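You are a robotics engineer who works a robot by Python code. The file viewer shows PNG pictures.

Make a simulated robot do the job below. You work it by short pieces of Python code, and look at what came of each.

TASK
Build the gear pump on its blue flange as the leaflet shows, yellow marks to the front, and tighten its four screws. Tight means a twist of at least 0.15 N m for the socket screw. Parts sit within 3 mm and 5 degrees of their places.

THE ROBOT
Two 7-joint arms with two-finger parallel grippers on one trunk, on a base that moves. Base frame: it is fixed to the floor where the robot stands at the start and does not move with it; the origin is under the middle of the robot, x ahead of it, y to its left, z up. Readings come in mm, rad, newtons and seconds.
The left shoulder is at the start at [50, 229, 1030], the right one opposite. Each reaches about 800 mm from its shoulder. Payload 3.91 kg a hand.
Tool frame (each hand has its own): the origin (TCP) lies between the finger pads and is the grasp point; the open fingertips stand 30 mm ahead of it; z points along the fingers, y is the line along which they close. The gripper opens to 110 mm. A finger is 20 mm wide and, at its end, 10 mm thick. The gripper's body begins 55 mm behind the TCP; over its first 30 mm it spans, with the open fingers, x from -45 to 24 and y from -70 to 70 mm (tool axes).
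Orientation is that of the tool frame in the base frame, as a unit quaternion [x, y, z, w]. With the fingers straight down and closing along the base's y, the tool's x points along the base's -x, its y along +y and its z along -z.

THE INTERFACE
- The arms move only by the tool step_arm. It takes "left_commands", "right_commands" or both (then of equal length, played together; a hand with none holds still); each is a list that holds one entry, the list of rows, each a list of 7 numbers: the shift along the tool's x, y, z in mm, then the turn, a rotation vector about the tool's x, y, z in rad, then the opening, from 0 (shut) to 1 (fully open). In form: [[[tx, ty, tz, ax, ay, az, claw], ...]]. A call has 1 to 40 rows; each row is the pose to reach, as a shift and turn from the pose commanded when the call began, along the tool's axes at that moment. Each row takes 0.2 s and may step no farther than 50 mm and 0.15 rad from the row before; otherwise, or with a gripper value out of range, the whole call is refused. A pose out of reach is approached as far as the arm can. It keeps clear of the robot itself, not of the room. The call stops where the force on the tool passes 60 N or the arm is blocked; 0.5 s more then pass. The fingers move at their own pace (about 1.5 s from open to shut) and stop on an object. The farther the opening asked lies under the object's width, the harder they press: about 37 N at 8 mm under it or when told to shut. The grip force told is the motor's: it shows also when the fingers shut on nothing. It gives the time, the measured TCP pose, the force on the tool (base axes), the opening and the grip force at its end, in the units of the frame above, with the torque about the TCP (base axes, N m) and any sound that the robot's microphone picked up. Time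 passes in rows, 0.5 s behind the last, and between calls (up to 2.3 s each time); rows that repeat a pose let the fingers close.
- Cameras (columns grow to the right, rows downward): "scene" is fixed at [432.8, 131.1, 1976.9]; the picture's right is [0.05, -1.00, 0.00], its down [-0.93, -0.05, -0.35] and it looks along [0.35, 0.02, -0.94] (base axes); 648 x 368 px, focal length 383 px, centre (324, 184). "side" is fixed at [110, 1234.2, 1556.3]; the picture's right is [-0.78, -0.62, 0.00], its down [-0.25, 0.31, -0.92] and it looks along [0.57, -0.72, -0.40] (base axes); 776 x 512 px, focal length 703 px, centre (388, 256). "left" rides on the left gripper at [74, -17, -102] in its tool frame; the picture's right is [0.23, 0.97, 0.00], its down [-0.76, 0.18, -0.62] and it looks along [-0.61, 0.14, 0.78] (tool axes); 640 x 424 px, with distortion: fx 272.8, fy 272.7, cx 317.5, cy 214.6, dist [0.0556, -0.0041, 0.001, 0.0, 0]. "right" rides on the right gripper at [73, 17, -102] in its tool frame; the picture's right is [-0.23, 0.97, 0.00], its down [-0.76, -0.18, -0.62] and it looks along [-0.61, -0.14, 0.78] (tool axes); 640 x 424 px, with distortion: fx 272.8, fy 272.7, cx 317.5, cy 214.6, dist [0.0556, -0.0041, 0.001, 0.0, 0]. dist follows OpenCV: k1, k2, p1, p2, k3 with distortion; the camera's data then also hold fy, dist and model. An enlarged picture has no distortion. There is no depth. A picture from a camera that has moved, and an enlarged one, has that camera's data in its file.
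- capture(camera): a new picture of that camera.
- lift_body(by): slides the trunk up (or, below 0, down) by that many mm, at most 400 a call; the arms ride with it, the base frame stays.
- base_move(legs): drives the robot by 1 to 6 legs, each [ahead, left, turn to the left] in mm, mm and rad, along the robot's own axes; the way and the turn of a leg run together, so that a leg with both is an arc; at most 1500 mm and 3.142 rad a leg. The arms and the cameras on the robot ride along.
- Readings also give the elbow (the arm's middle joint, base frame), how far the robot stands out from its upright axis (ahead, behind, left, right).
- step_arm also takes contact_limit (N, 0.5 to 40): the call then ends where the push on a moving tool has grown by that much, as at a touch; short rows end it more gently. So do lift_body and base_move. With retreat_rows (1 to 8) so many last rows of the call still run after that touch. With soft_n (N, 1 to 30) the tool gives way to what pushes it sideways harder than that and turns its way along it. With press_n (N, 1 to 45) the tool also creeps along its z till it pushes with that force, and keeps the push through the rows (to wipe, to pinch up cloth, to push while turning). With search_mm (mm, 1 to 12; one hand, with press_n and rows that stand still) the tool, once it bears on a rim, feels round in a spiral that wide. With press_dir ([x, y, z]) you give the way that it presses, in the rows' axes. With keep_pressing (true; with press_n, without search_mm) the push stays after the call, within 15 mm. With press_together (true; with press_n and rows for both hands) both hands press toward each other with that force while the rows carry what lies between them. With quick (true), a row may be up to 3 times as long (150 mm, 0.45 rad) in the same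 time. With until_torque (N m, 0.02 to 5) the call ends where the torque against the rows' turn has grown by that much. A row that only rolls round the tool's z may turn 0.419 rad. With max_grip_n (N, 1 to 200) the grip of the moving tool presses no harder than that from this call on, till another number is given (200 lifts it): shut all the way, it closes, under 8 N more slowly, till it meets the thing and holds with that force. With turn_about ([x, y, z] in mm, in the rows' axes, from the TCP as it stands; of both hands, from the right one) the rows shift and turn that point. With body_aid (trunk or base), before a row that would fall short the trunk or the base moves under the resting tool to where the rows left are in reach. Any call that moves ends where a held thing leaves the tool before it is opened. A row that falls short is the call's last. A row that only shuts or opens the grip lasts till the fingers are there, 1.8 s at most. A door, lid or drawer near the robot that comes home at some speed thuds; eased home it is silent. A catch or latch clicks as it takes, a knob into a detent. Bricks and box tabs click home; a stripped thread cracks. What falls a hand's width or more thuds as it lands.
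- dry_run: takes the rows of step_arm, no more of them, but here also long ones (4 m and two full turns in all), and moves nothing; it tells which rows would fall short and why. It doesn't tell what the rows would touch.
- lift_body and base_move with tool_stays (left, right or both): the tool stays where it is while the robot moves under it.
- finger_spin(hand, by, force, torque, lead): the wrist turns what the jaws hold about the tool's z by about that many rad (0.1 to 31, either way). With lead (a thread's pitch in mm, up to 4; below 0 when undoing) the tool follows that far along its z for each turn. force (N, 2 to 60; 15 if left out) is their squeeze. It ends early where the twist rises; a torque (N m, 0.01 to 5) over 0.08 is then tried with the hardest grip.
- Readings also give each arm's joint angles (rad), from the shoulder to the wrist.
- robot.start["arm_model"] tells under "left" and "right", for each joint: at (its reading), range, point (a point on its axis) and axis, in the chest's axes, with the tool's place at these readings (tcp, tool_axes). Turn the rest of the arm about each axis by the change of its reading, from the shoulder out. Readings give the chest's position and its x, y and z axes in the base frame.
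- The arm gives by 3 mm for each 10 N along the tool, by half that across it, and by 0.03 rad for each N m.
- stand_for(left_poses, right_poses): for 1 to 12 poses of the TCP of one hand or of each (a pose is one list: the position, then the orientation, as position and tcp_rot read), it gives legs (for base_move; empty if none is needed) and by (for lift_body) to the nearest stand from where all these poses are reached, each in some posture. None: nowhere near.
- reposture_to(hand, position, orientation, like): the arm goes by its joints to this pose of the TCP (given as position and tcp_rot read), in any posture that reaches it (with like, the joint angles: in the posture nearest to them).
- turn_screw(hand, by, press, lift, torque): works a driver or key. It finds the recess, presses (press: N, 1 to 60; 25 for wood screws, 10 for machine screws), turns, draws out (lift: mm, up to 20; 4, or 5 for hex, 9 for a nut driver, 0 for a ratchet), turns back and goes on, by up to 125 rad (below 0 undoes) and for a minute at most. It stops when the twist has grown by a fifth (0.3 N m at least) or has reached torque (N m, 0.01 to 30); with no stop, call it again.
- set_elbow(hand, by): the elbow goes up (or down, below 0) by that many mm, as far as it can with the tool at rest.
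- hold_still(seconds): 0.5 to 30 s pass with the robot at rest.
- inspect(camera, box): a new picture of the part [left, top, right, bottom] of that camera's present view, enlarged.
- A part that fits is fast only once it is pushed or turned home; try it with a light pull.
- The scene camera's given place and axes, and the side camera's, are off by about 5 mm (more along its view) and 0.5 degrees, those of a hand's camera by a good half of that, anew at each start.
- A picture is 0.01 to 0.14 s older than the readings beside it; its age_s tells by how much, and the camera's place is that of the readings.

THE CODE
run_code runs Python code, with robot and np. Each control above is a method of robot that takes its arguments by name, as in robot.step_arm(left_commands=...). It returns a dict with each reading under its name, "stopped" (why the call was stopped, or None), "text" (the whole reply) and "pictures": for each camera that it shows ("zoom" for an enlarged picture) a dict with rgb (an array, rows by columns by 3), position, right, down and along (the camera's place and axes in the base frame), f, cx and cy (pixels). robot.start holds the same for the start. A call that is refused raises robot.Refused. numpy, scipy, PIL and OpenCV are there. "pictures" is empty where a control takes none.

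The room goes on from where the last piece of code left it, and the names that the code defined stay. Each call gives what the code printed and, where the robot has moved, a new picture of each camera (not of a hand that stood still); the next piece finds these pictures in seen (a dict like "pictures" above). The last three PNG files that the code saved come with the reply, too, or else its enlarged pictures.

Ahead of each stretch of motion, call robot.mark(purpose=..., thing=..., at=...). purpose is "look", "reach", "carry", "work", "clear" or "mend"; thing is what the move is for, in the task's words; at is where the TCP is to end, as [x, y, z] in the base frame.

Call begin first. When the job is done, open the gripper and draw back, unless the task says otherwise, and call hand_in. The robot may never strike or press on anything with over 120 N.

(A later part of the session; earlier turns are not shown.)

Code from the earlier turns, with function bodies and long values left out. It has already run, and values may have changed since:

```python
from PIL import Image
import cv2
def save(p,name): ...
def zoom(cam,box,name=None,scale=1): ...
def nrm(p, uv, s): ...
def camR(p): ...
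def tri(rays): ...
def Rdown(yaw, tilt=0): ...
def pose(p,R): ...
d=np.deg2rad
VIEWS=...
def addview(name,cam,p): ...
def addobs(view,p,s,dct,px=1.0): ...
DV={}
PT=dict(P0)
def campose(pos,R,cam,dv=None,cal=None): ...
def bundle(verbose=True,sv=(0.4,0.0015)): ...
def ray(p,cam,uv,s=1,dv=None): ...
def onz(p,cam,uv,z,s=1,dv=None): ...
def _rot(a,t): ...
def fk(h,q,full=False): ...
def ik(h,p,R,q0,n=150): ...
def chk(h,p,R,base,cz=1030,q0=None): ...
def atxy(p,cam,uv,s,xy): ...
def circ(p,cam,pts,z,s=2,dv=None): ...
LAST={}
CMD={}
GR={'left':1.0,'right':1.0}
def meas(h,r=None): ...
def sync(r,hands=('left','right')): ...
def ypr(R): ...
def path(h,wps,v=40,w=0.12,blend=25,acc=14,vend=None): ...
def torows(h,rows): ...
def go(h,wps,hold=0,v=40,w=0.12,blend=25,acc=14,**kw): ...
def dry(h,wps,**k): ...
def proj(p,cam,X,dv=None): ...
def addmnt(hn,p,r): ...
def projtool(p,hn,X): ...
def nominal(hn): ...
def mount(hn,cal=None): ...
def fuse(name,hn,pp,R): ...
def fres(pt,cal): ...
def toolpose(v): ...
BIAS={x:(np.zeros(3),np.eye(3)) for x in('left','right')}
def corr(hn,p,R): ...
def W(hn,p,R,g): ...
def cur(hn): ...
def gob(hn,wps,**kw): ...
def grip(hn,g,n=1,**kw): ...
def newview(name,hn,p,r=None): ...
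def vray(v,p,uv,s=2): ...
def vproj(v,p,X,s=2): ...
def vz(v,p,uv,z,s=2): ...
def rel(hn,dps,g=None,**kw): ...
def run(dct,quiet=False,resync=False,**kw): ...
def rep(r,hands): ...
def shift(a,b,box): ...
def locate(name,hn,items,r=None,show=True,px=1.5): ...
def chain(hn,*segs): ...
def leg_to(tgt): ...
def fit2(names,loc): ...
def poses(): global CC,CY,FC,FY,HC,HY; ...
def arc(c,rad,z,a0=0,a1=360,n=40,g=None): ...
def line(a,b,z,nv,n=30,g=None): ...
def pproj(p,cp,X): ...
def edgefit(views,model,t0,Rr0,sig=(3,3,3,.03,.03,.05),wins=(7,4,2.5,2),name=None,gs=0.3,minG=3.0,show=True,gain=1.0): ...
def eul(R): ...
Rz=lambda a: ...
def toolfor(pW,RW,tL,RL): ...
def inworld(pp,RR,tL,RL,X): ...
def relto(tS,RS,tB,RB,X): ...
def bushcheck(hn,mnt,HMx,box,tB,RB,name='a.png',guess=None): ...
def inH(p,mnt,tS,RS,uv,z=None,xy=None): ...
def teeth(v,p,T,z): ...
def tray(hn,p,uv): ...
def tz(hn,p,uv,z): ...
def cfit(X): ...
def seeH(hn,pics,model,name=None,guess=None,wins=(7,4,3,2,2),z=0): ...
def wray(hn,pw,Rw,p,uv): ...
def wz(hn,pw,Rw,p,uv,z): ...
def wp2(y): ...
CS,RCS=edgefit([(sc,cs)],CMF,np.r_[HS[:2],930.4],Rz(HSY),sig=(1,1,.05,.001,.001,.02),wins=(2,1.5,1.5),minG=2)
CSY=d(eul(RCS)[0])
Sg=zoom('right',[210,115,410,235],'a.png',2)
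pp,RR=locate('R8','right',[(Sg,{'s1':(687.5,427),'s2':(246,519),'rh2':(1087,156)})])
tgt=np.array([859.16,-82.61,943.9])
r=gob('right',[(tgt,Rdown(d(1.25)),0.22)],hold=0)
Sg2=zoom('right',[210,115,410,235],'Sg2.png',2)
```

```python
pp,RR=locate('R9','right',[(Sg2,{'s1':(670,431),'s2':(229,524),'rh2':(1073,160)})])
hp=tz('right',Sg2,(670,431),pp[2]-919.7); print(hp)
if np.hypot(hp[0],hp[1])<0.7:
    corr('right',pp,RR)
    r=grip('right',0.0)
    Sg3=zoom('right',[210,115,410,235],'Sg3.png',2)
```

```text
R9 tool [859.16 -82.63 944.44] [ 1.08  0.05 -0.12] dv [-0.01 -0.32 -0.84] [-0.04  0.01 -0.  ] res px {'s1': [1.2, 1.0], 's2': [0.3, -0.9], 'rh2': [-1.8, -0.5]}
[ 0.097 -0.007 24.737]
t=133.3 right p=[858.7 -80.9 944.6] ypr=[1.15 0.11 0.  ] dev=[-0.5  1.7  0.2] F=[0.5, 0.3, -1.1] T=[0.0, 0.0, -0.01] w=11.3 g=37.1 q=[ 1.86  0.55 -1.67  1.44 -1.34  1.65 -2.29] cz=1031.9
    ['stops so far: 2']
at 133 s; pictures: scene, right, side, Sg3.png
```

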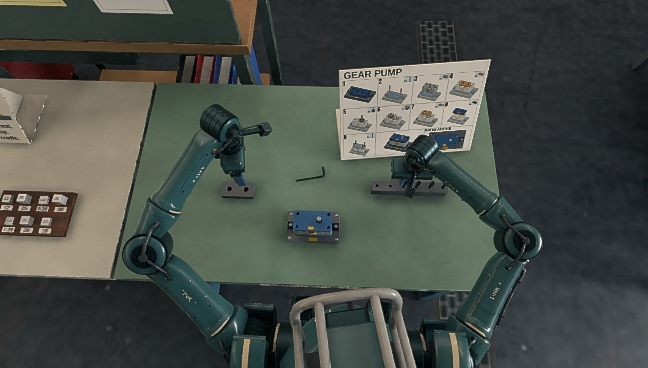

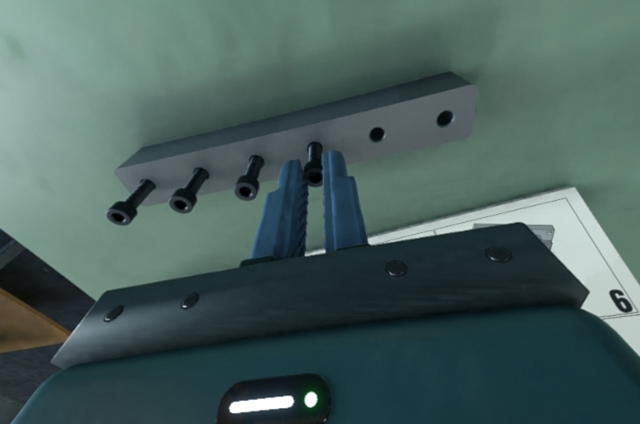

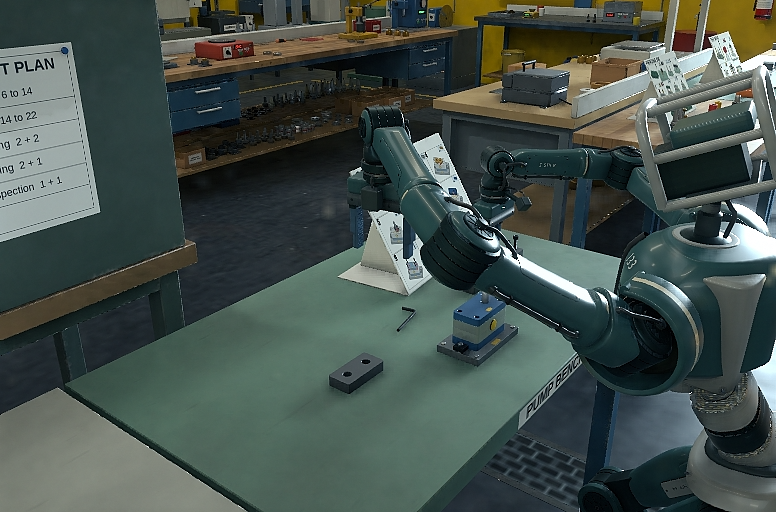

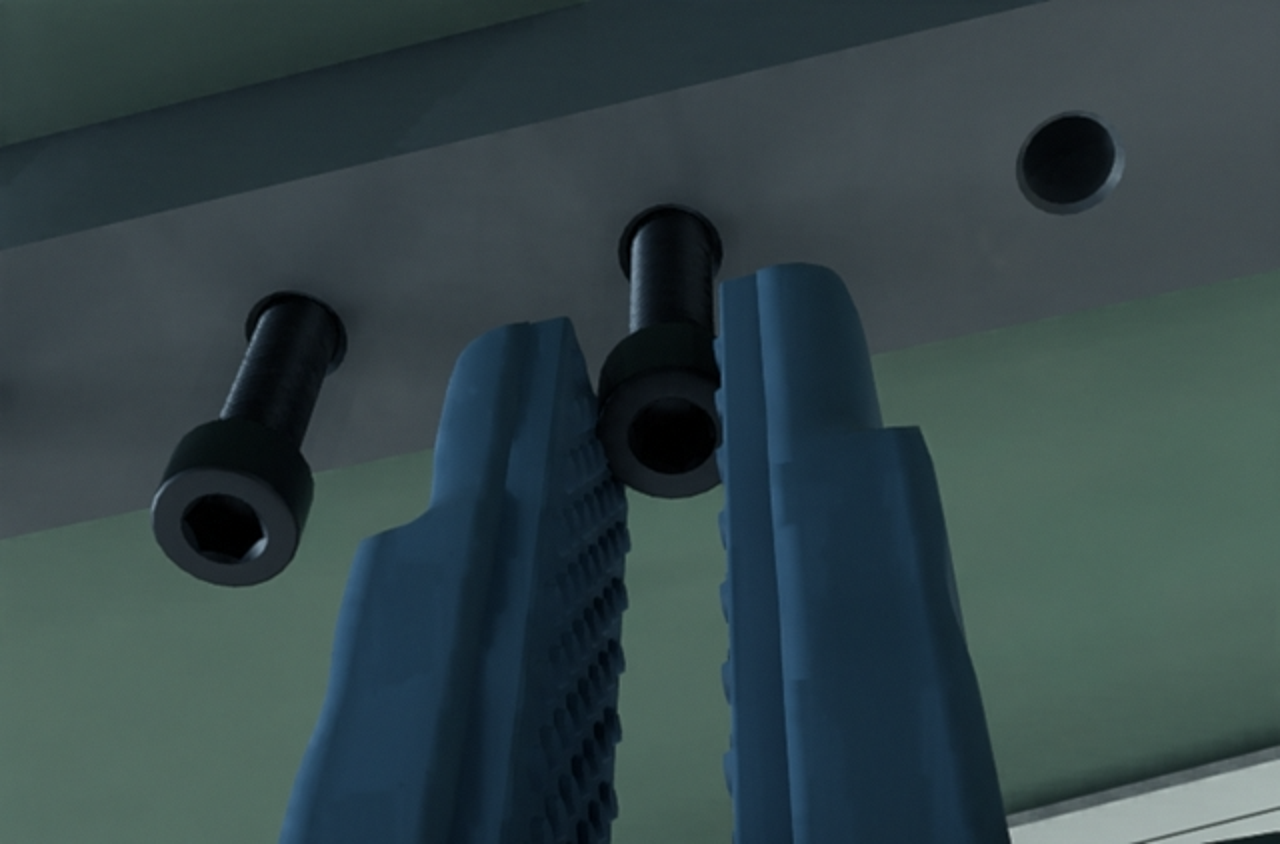

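```python
pl,Rl=meas('left'); print(pl,ypr(Rl), pl+Rl@np.array([74,-17,-102]), LAST['r']['left_elbow'] if 'left_elbow' in LAST['r'] else [k for k in LAST['r']])
R1=Rdown(d(1.25))
HOLE={'BL':np.array([742.25,228.4]),'FL':np.array([704.25,227.6]),'BR':np.array([744.0,140.4]),'FR':np.array([706.0,139.7])}
p0=cur('right')[0]
wps=[W('right',p0+[0,0,50],R1,0),W('right',np.array([800,120,1045.]),R1,0),W('right',np.r_[HOLE['BL'],1045],R1,0),W('right',np.r_[HOLE['BL'],1027],R1,0),W('right',np.r_[HOLE['BL'],963],R1,0)]
dry('right',wps)
dry('right',wps+[W('right',np.r_[HOLE['BL'],963],Rdown(d(1.25-a)),0) for a in (60,120,180)])
```

```text
[ 816.8  367.5 1108.5] [99.729  0.336 -0.134] [ 845.724  297.988 1210.972] [569.7, 504.7, 1193.5]
15 every row is in reach
41 every row is in reach
at 133 s; pictures: scene, side
```

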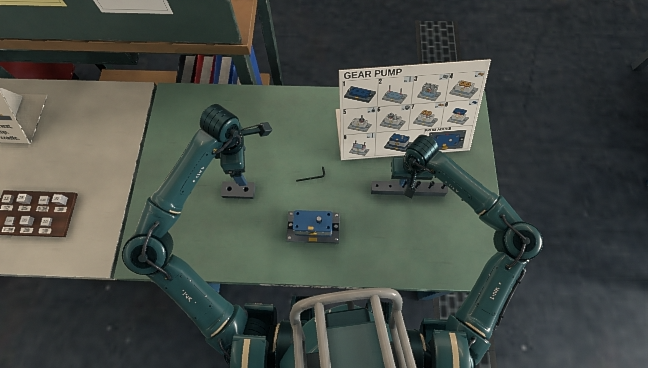

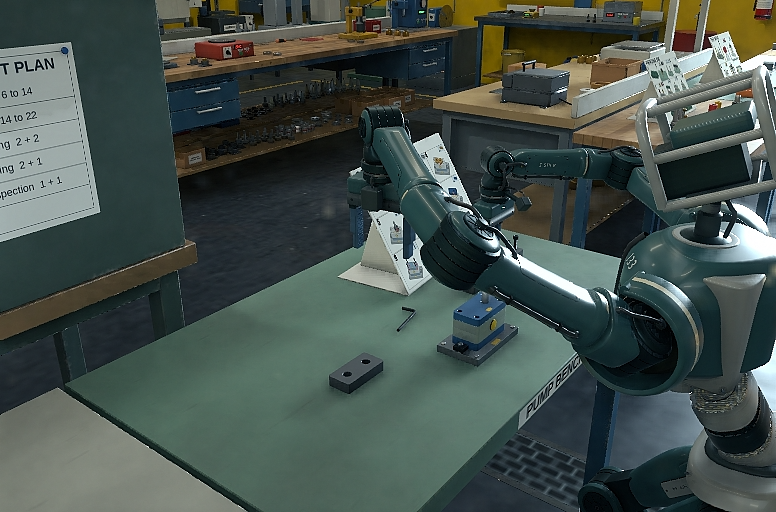

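```python
robot.mark(purpose='carry',thing='first screw',at=[742.3,228.4,969.0])
p0=cur('right')[0]
rows=chain('right',([(p0+[0,0,60],R1,0),(np.array([805,110,1048.]),R1,0),(np.r_[HOLE['BL']+[3,-8],1044],R1,0),(np.r_[HOLE['BL'],1027],R1,0)],dict(v=40,acc=10,blend=18)))
print(np.array([x[0] for x in rows]).round(1))
r=run({'right':rows+[rows[-1]]})
Ha=zoom('right',[240,70,400,190],'Ha.png',2)
Sa=zoom('side',[420,270,550,356],'Sa.png',1.6)
```

```text
[[ 859.2  -81.1  952.2]
 [ 859.2  -81.1  970.6]
 [ 858.4  -78.3  995.9]
 [ 850.7  -51.  1009.8]
 [ 841.   -16.3 1017.6]
 [ 831.2   18.3 1025.4]
 [ 821.5   52.9 1033.2]
 [ 811.8   87.5 1041.1]
 [ 799.5  121.4 1045.9]
 [ 782.2  153.8 1045. ]
 [ 766.9  182.1 1044. ]
 [ 754.6  204.7 1043.1]
 [ 747.   219.5 1038.3]
 [ 743.3  227.3 1031.3]
 [ 742.3  230.  1025.5]]
t=136.7 right p=[ 744.1  230.7 1024.9] ypr=[ 1.6  -0.23  0.11] dev=[ 1.9  2.3 -2.1] F=[0.1, -0.2, -1.5] T=[0.01, -0.02, 0.0] w=11.3 g=36.9 q=[ 2.03 -0.26 -1.53  1.04 -1.14  1.71 -1.84] cz=1032.3
    ['stops so far: 2']
at 137 s; pictures: scene, right, side, Ha.png, Sa.png
```

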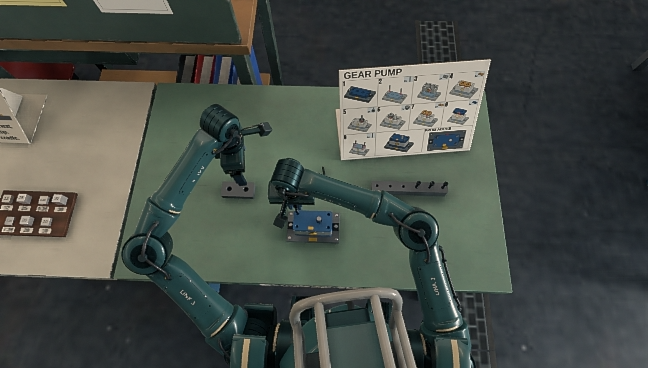

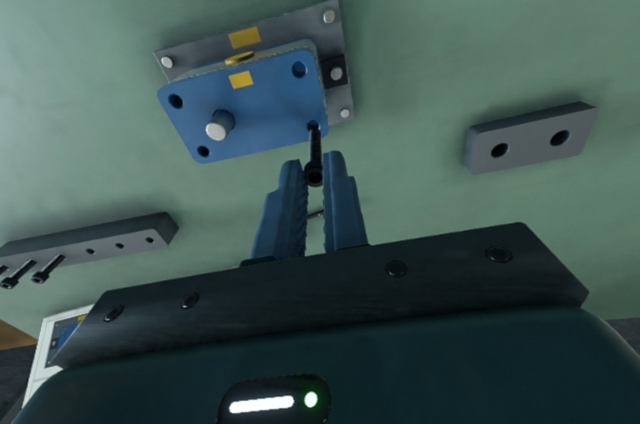

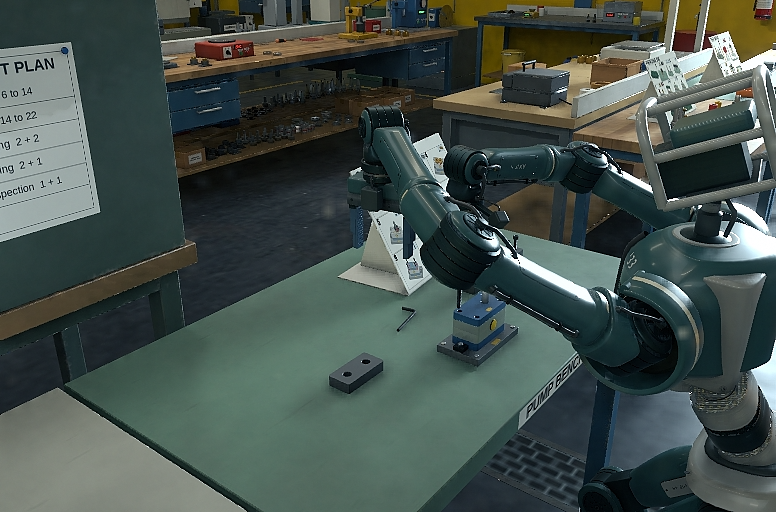

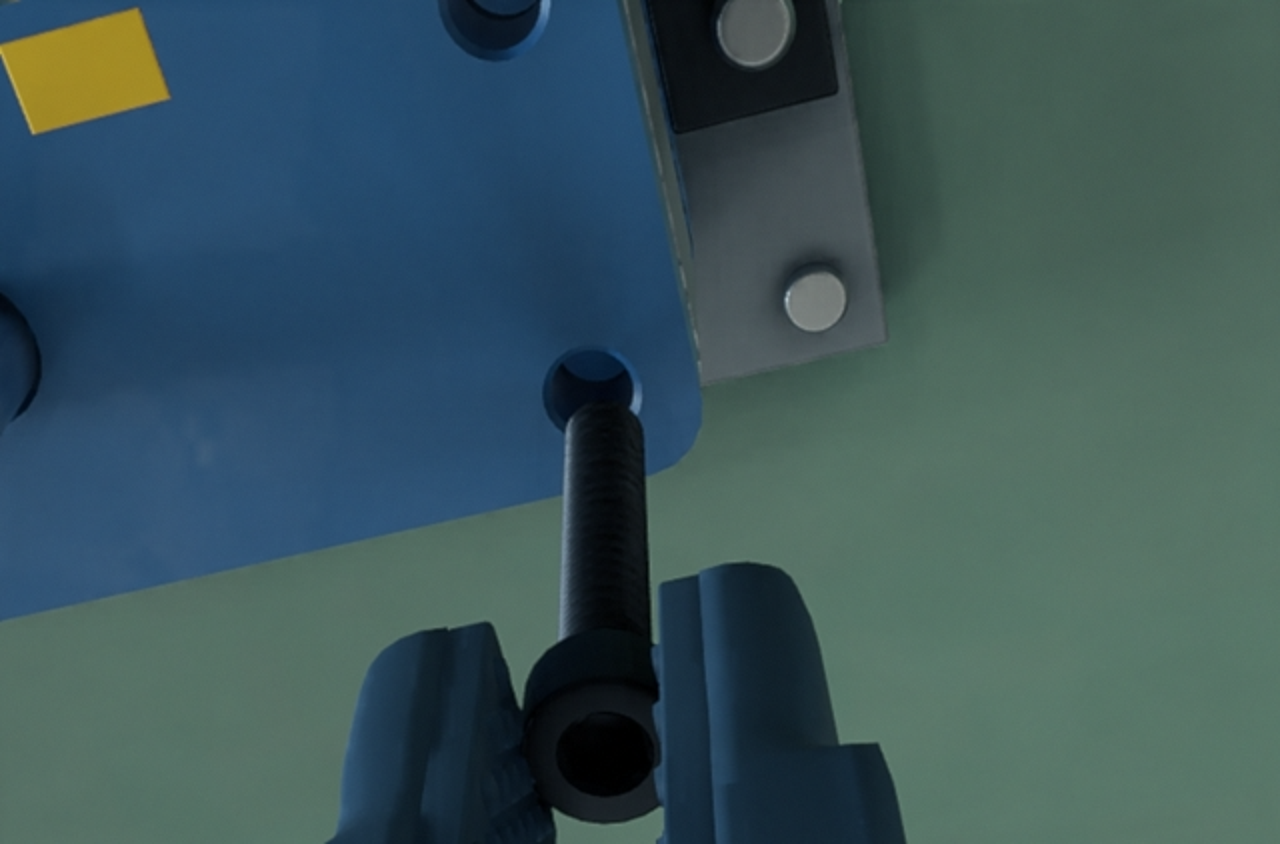

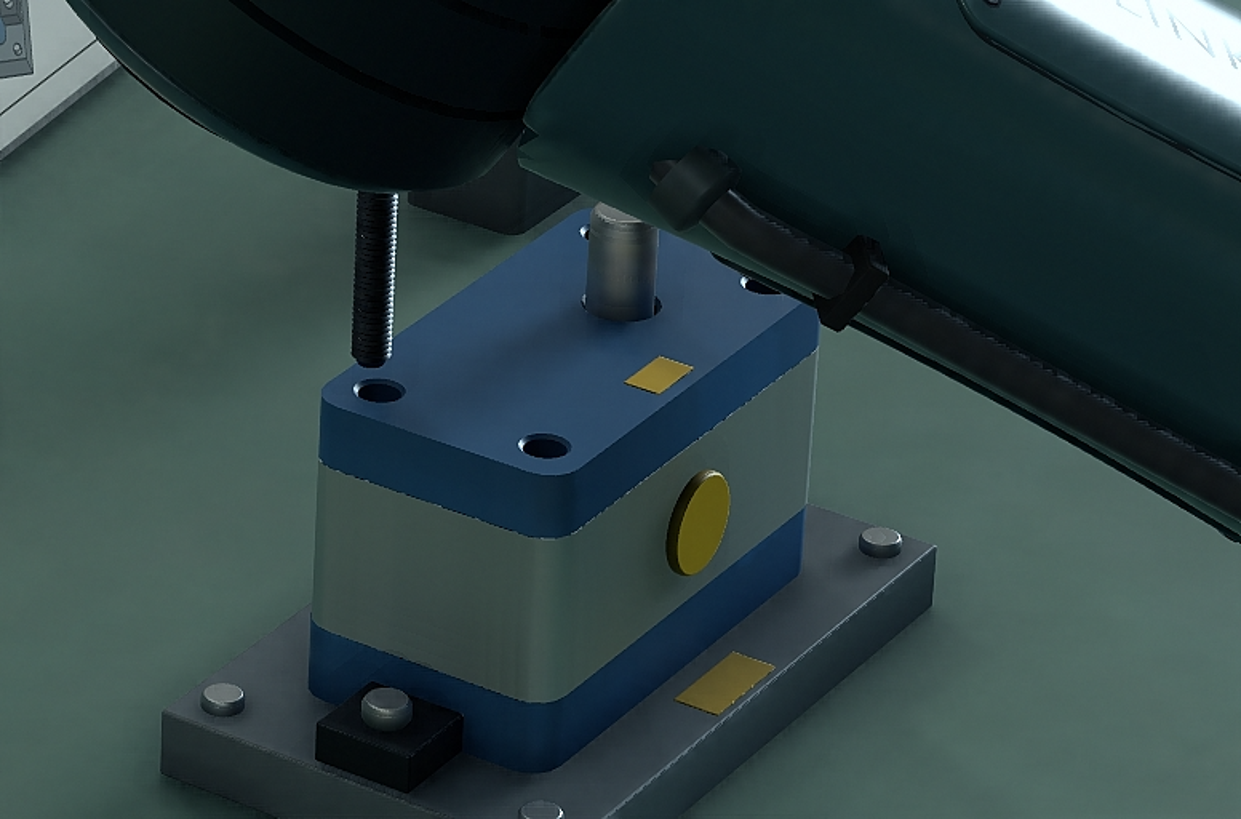

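```python
for nm in ['CM','CMF']:
    M=globals()[nm]; X=np.array([m[0] for m in M]); print(nm,len(M),X.min(0),X.max(0),{m[2] for m in M})
print(CS,np.rad2deg(CSY))
Hb=zoom('right',[145,30,355,170],'Hb.png',2)
```

```text
CM 282 [-29. -55.  -1.] [29.   48.35  0.  ] {'w', 'b', 's', 'l'}
CMF 276 [-29. -55.  -1.] [29. 55.  0.] {'w', 's', 'l'}
[724.307 183.833 930.403] 1.18
at 137 s; pictures: Hb.png
```

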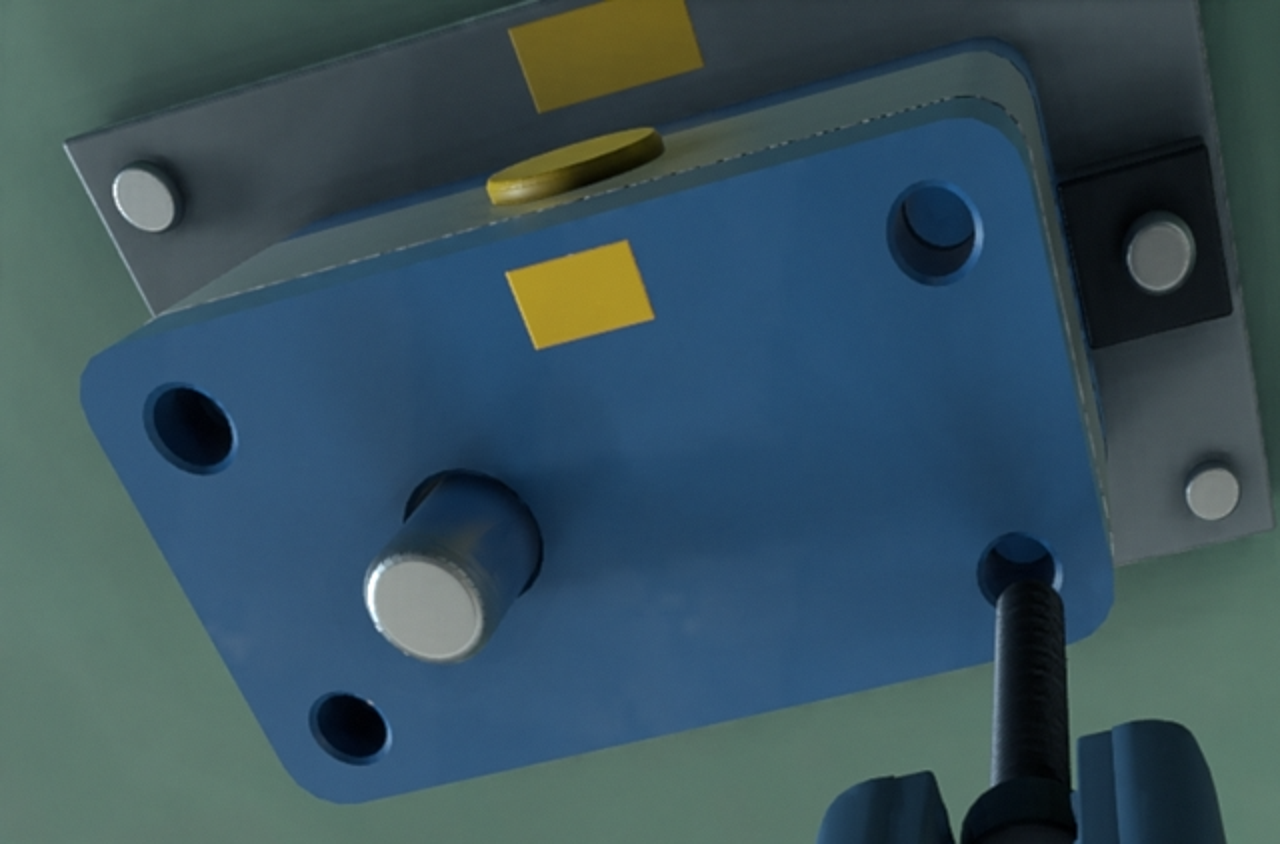

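```python
CM2=line((-29,-44),(-29,44),0,(-1,0),40,'w')+line((29,-44),(29,25),0,(1,0),40,'w')+line((-20,-55),(20,-55),0,(0,-1),25,'l')+line((-20,55),(15,55),0,(0,1),20,'l')
for sx in(-1,1):
    for sy in (-1,1):
        if (sx,sy)==(1,1): CM2+=arc((19,44),5.35,0,100,260,16,'h')
        else: CM2+=arc((19*sx,44*sy),5.35,0,0,360,28,'h')
def seeC(pics,model,name=None,wins=(9,6,4,3,2,2),p0=None):
    pp,RR=meas('right')
    if p0 is not None: pp=p0
    tS,RS=edgefit([(p,mount('right')) for p in pics],model,RR.T@(CS-pp),RR.T@Rz(CSY),wins=wins,gs=0.05,sig=(3,3,3,.003,.003,.01),name=name)
    Rw=Rz(CSY)@RS.T;pw=CS-Rw@tS;print('tool by cover',pw.round(2),ypr(Rw).round(2),'reading',meas('right')[0]);return pw,Rw
pw,Rw=seeC([Hb],CM2,'fit')
Hc=zoom('right',[275,50,345,140],'Hc.png',2)
```

```text
edges 203 median px 0.02 inl 0.95 {'h': -0.19, 'l': 0.02, 'w': -0.02}
tool by cover [ 743.47  229.7  1025.23] [ 1.44 -0.35  0.04] reading [ 744.1  230.7 1024.9]
at 137 s; pictures: fit0.png, Hc.png
```

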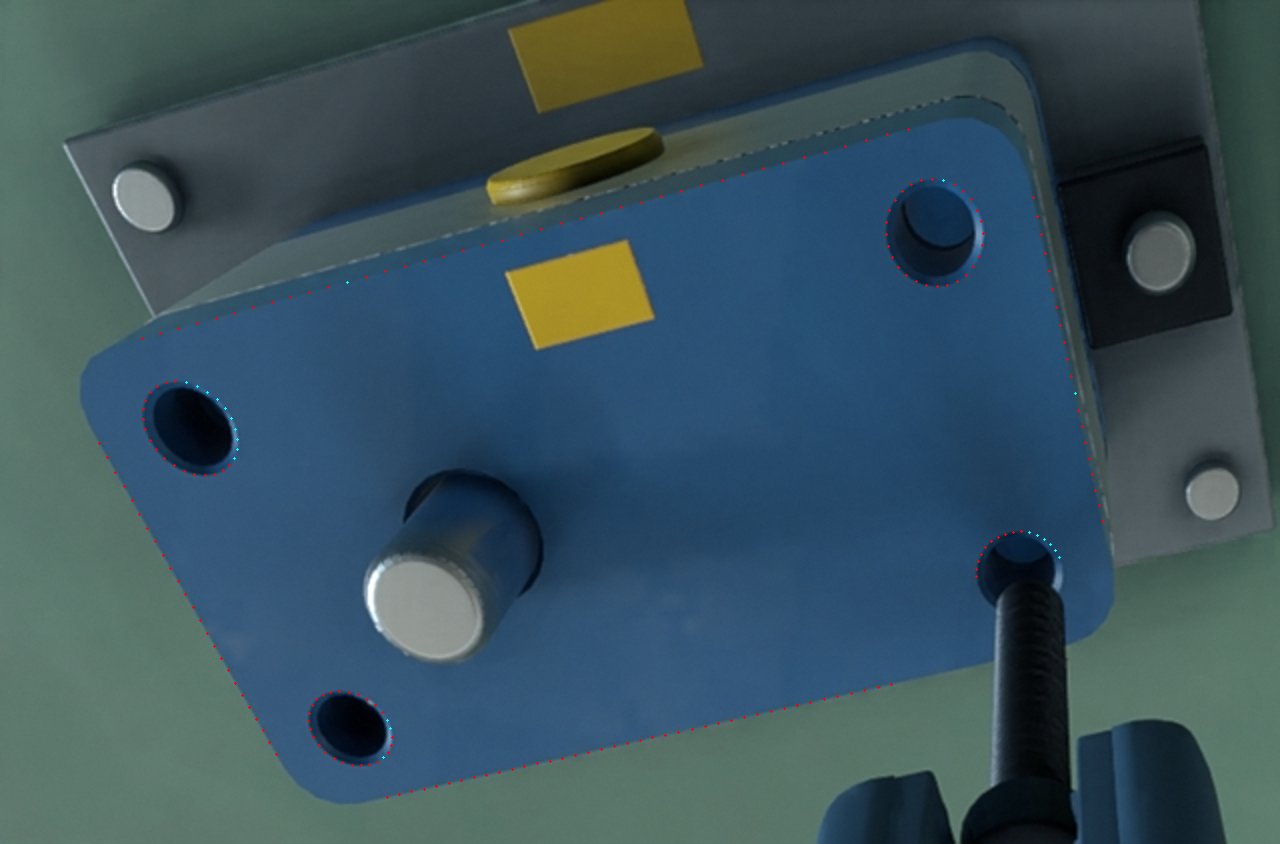

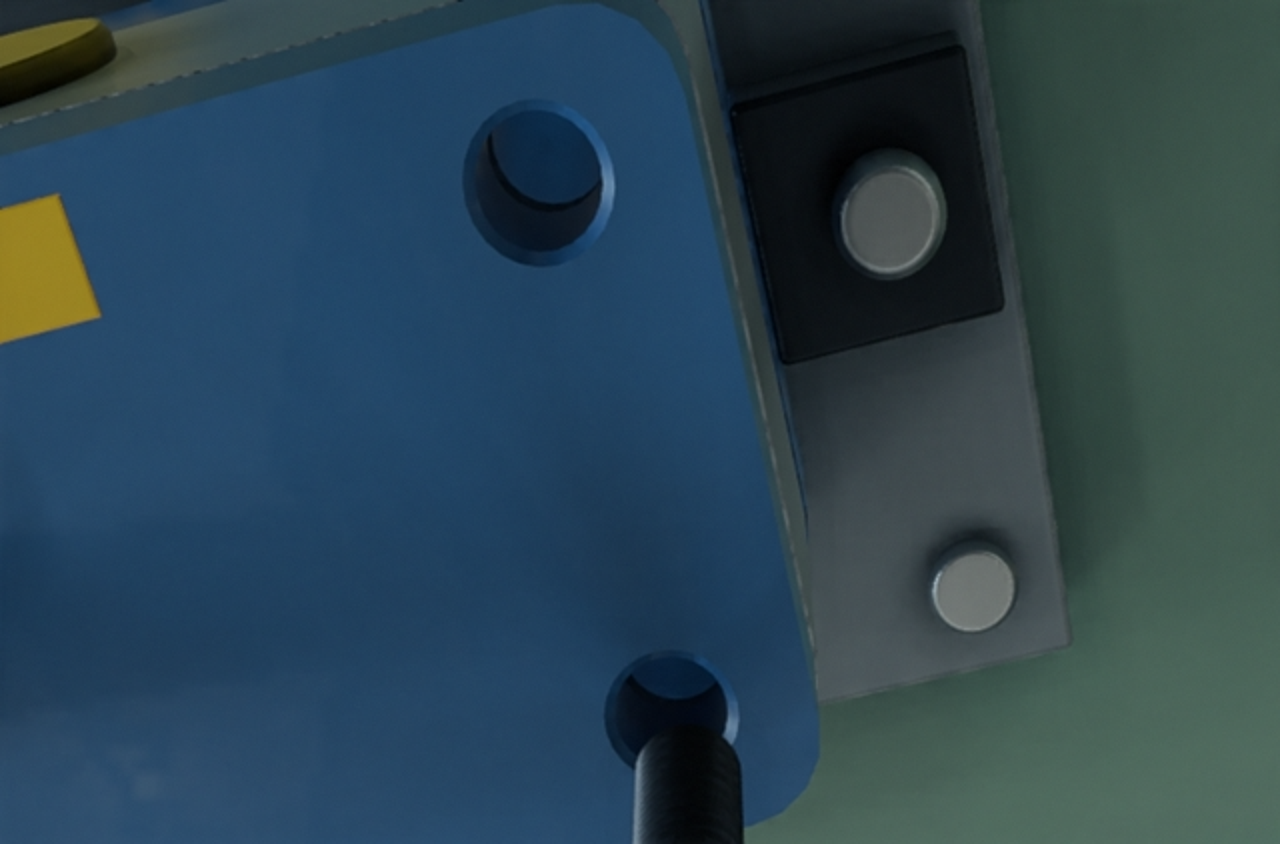

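```python
HW={k:CS+Rz(CSY)@np.array([19*a,44*b,0]) for k,(a,b) in dict(BL=(1,1),FL=(-1,1),BR=(1,-1),FR=(-1,-1)).items()}
print(HW)
def screwpts(hp,tip):
    ax=(tip-hp)/np.linalg.norm(tip-hp);e1=np.cross([0,1,0],ax);e1/=np.linalg.norm(e1);e2=np.cross(ax,e1);t=np.linspace(0,2*np.pi,40,endpoint=False)
    c=lambda o,r_:o+r_*(np.cos(t)[:,None]*e1+np.sin(t)[:,None]*e2)
    return np.r_[c(hp,6.5),c(hp+8*ax,6.5),c(tip-1*ax,4),c(tip,3),c(tip-20*ax,4)]
def over(p,cp,X,name,s=2,gain=1.8):
    im=np.clip(np.array(Image.fromarray(p['rgb']).resize((int(p['rgb'].shape[1]*s),int(p['rgb'].shape[0]*s)),Image.BICUBIC))*float(gain),0,255).astype(np.uint8)
    for a,b in (pproj(p,cp,X)+0.5)*s-0.5:
        if abs(a)<5000 and abs(b)<5000: cv2.circle(im,(int(round(a)),int(round(b))),1,(255,0,0),-1)
    Image.fromarray(im).save(name)
Hd=zoom('right',[275,112,355,192])
hp=np.array([0.1,0,24.7]);tip=np.array([0,0,88.7])
over(Hd,mount('right'),screwpts(hp,tip),'o1.png')
V=VIEWS['side'];cside=campose(V['pos'],V['R'],V['cam'],DV.get('side'))
Sb=zoom('side',[435,280,505,326])
t_=np.linspace(0,2*np.pi,30,endpoint=False);ring=np.c_[np.cos(t_),np.sin(t_),0*t_]
over(Sb,cside,np.r_[pw+screwpts(hp,tip)@Rw.T,HW['BL']+5.2*ring,HW['FL']+5.2*ring],'o2.png',1.6)
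print('tip world',pw+Rw@tip)
```

```text
{'BL': array([742.397, 228.215, 930.403]), 'FL': array([704.405, 227.433, 930.403]), 'BR': array([744.209, 140.234, 930.403]), 'FR': array([706.217, 139.451, 930.403])}
tip world [744.011 229.781 936.527]
at 137 s; pictures: o1.png, o2.png
```

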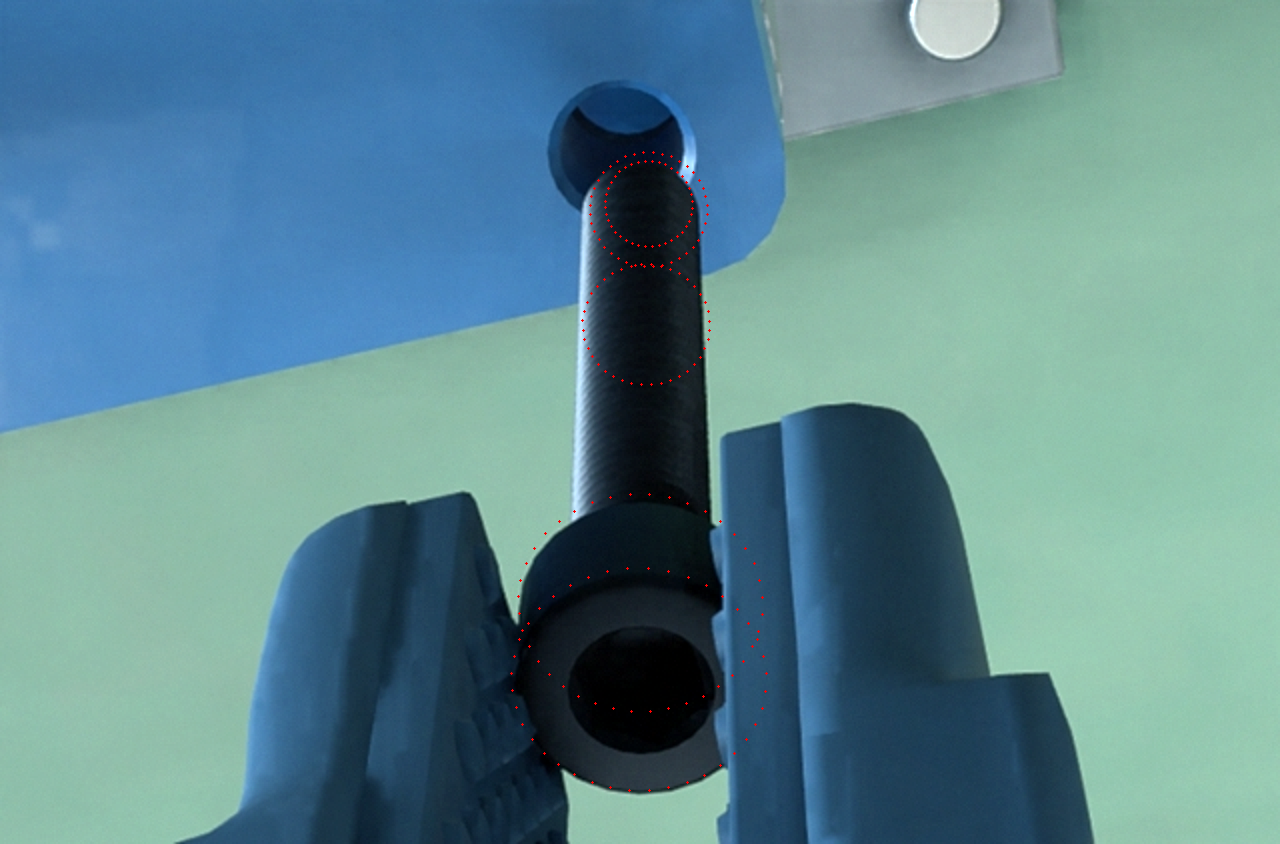

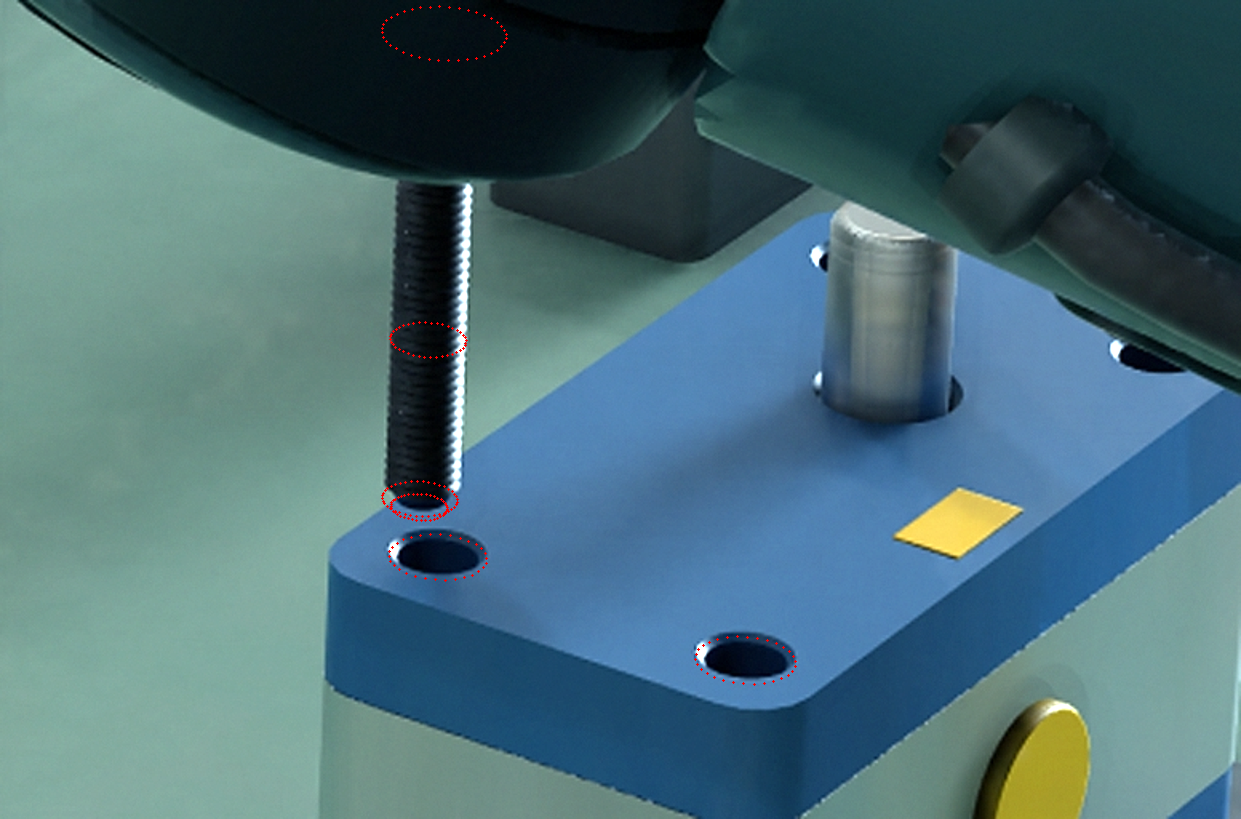

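```python
corr('right',pw,Rw)
c=HW['BL'][:2]+[0,0.3]
rows=chain('right',([(np.r_[c,1023],R1,0),(np.r_[c,1012],R1,0)],dict(v=2.5,acc=2.5,blend=1)),([(np.r_[c,971],R1,0)],dict(v=5,acc=5,blend=1)),([(np.r_[c,964.5],R1,0)],dict(v=1.5,acc=2.5,blend=1)))
print(len(rows))
r=run({'right':rows},contact_limit=4)
print(r['stopped'])
Hd=zoom('right',[255,112,375,212],'Hd.png',2)
Sb=zoom('side',[435,280,505,326],'Sb.png',1.6)
```

```text
20
t=141.2 right p=[741.4 228.4 969.7] ypr=[1.49 0.11 0.23] dev=[-1.  -0.1  0. ] F=[0.9, 0.2, -0.4] T=[0.01, -0.02, 0.04] w=11.3 g=37.0 q=[ 1.94 -0.23 -1.59  1.16 -1.2   1.61 -1.78] cz=1032.3
    ['stops so far: 2', "stopped in row 20 (right hand): the force on the tool changed by as much as was asked; the commanded pose now lies on the row's line, as far along as the tool got"]
stopped in row 20 (right hand): the force on the tool changed by as much as was asked; the commanded pose now lies on the row's line, as far along as the tool got
at 141 s; pictures: scene, right, side, Hd.png, Sb.png
```

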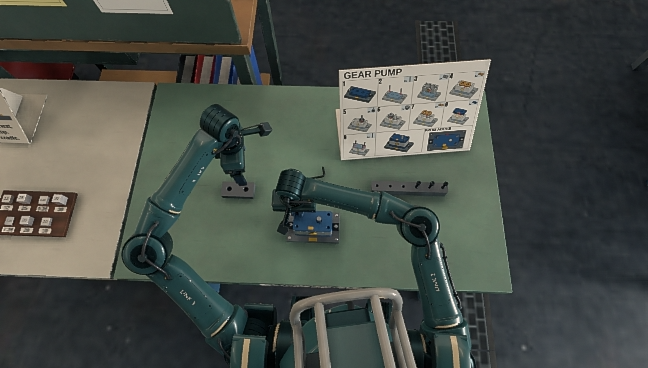

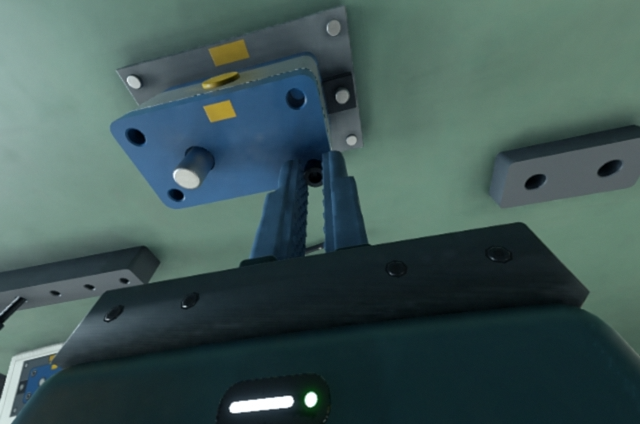

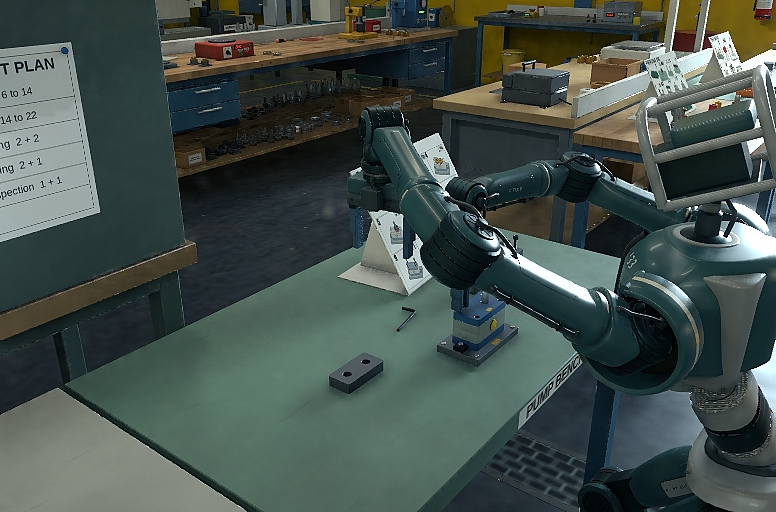

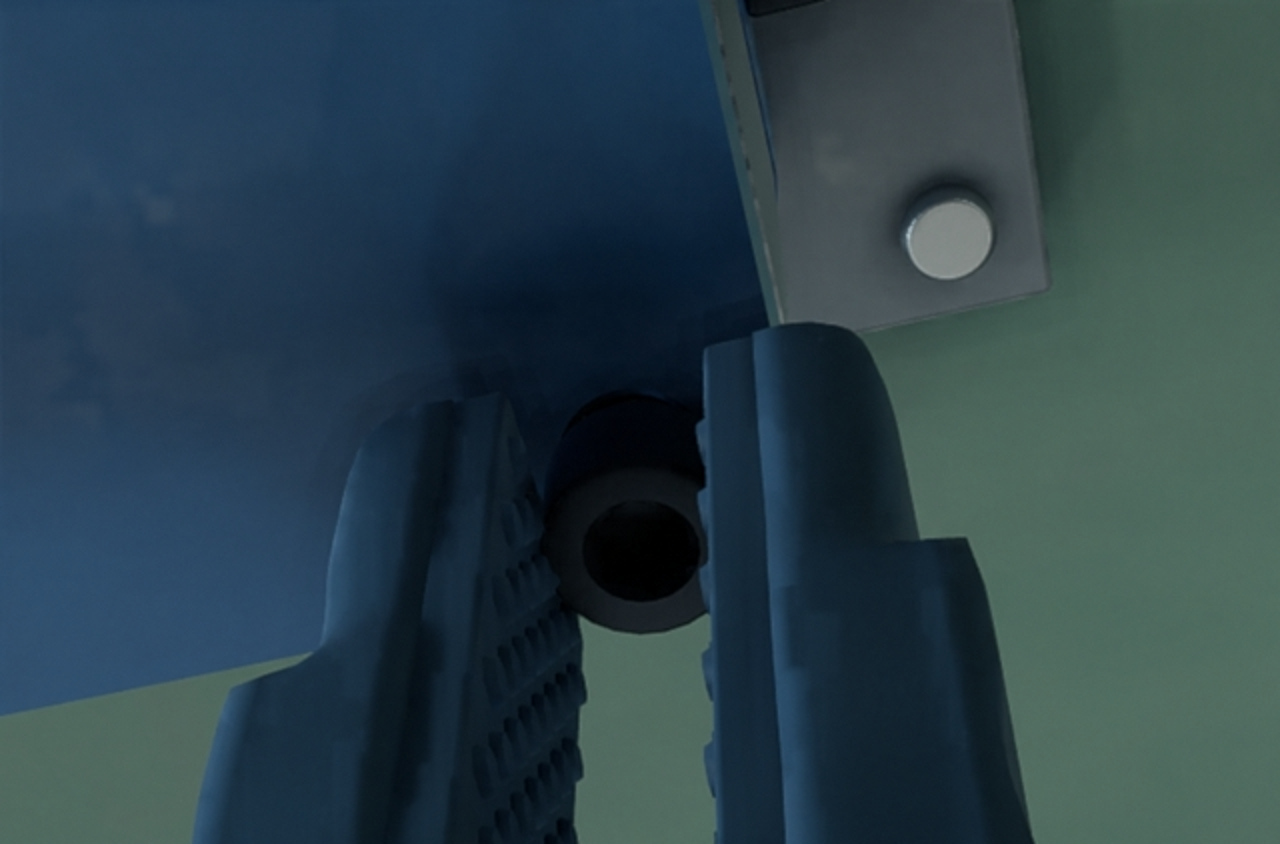

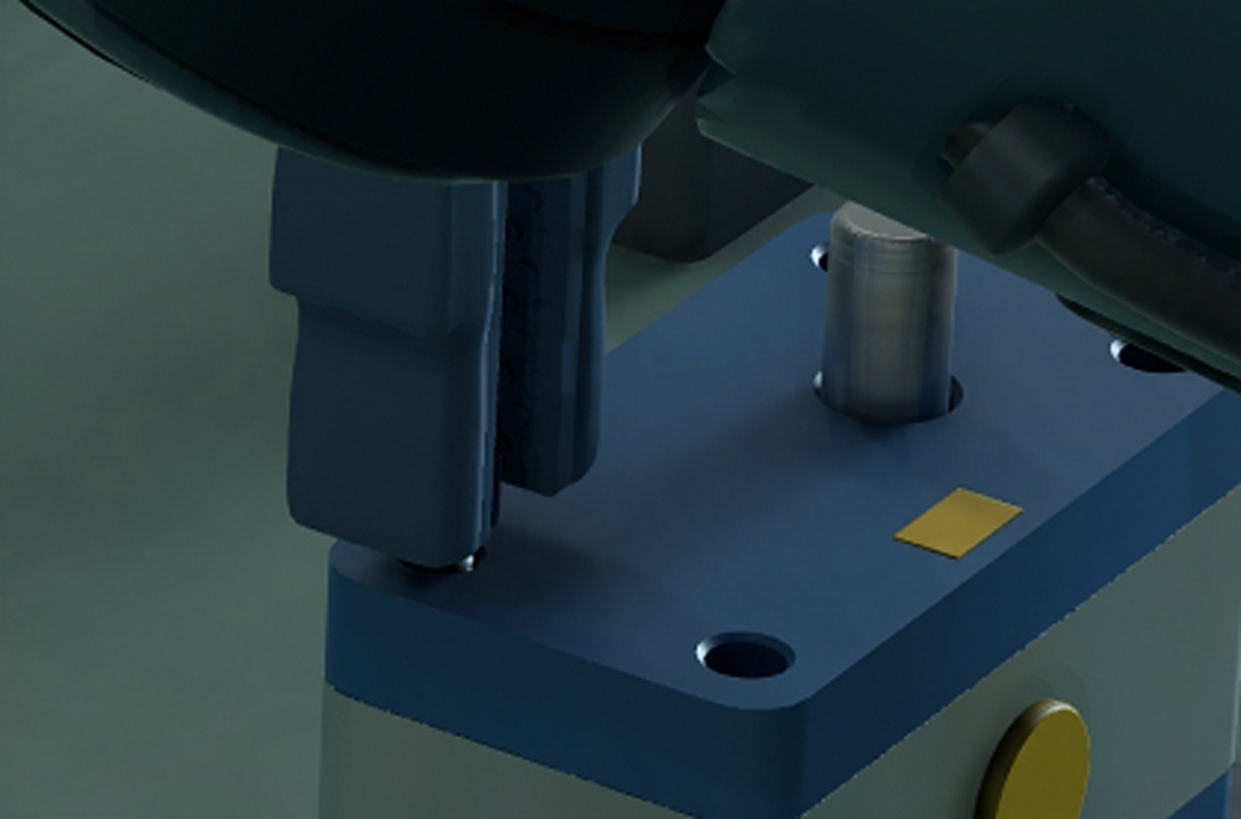

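```python
Hb=zoom('right',[105,50,345,210])
CM3=line((-29,-44),(-29,44),0,(-1,0),40,'w')+line((29,-44),(29,15),0,(1,0),40,'w')+line((-20,-55),(20,-55),0,(0,-1),25,'l')+line((-20,55),(5,55),0,(0,1),20,'l')
for c_ in [(-19,-44),(-19,44),(19,-44)]: CM3+=arc(c_,5.16,0,0,360,28,'h')
pw,Rw=seeC([Hb],CM3,'fit',wins=(6,4,3,2,2))
hp=tz('right',Hd,(641,551),24.7);print(hp, pw+Rw@hp, HW['BL'],CMD['right'][0],cur('right')[0])
```

```text
edges 197 median px 0.02 inl 0.95 {'h': -0.03, 'l': -0.02, 'w': -0.02}
tool by cover [741.84 228.56 968.14] [ 1.38 -0.06  0.34] reading [741.4 228.4 969.7]
[-0.404  0.036 24.7  ] [742.269 228.753 943.438] [742.397 228.215 930.403] [741.191 228.783 969.994] [742.397 228.515 969.7  ]
at 141 s; pictures: fit0.png
```

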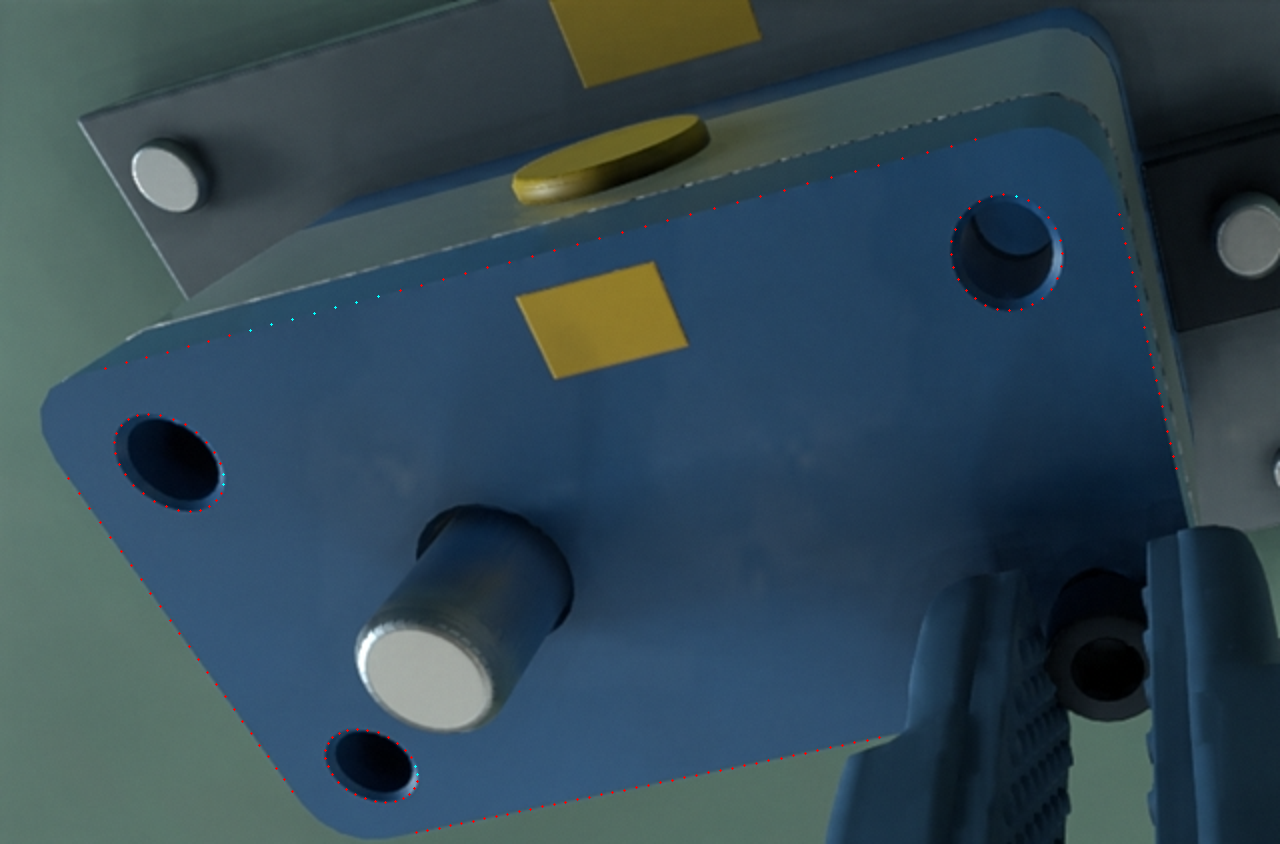

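```python
L1=zoom('scene',[375,115,480,165],'L1.png',2)
L2=zoom('scene',[335,55,495,165],'L2.png',2)
```

```text
at 141 s; pictures: L1.png, L2.png
```

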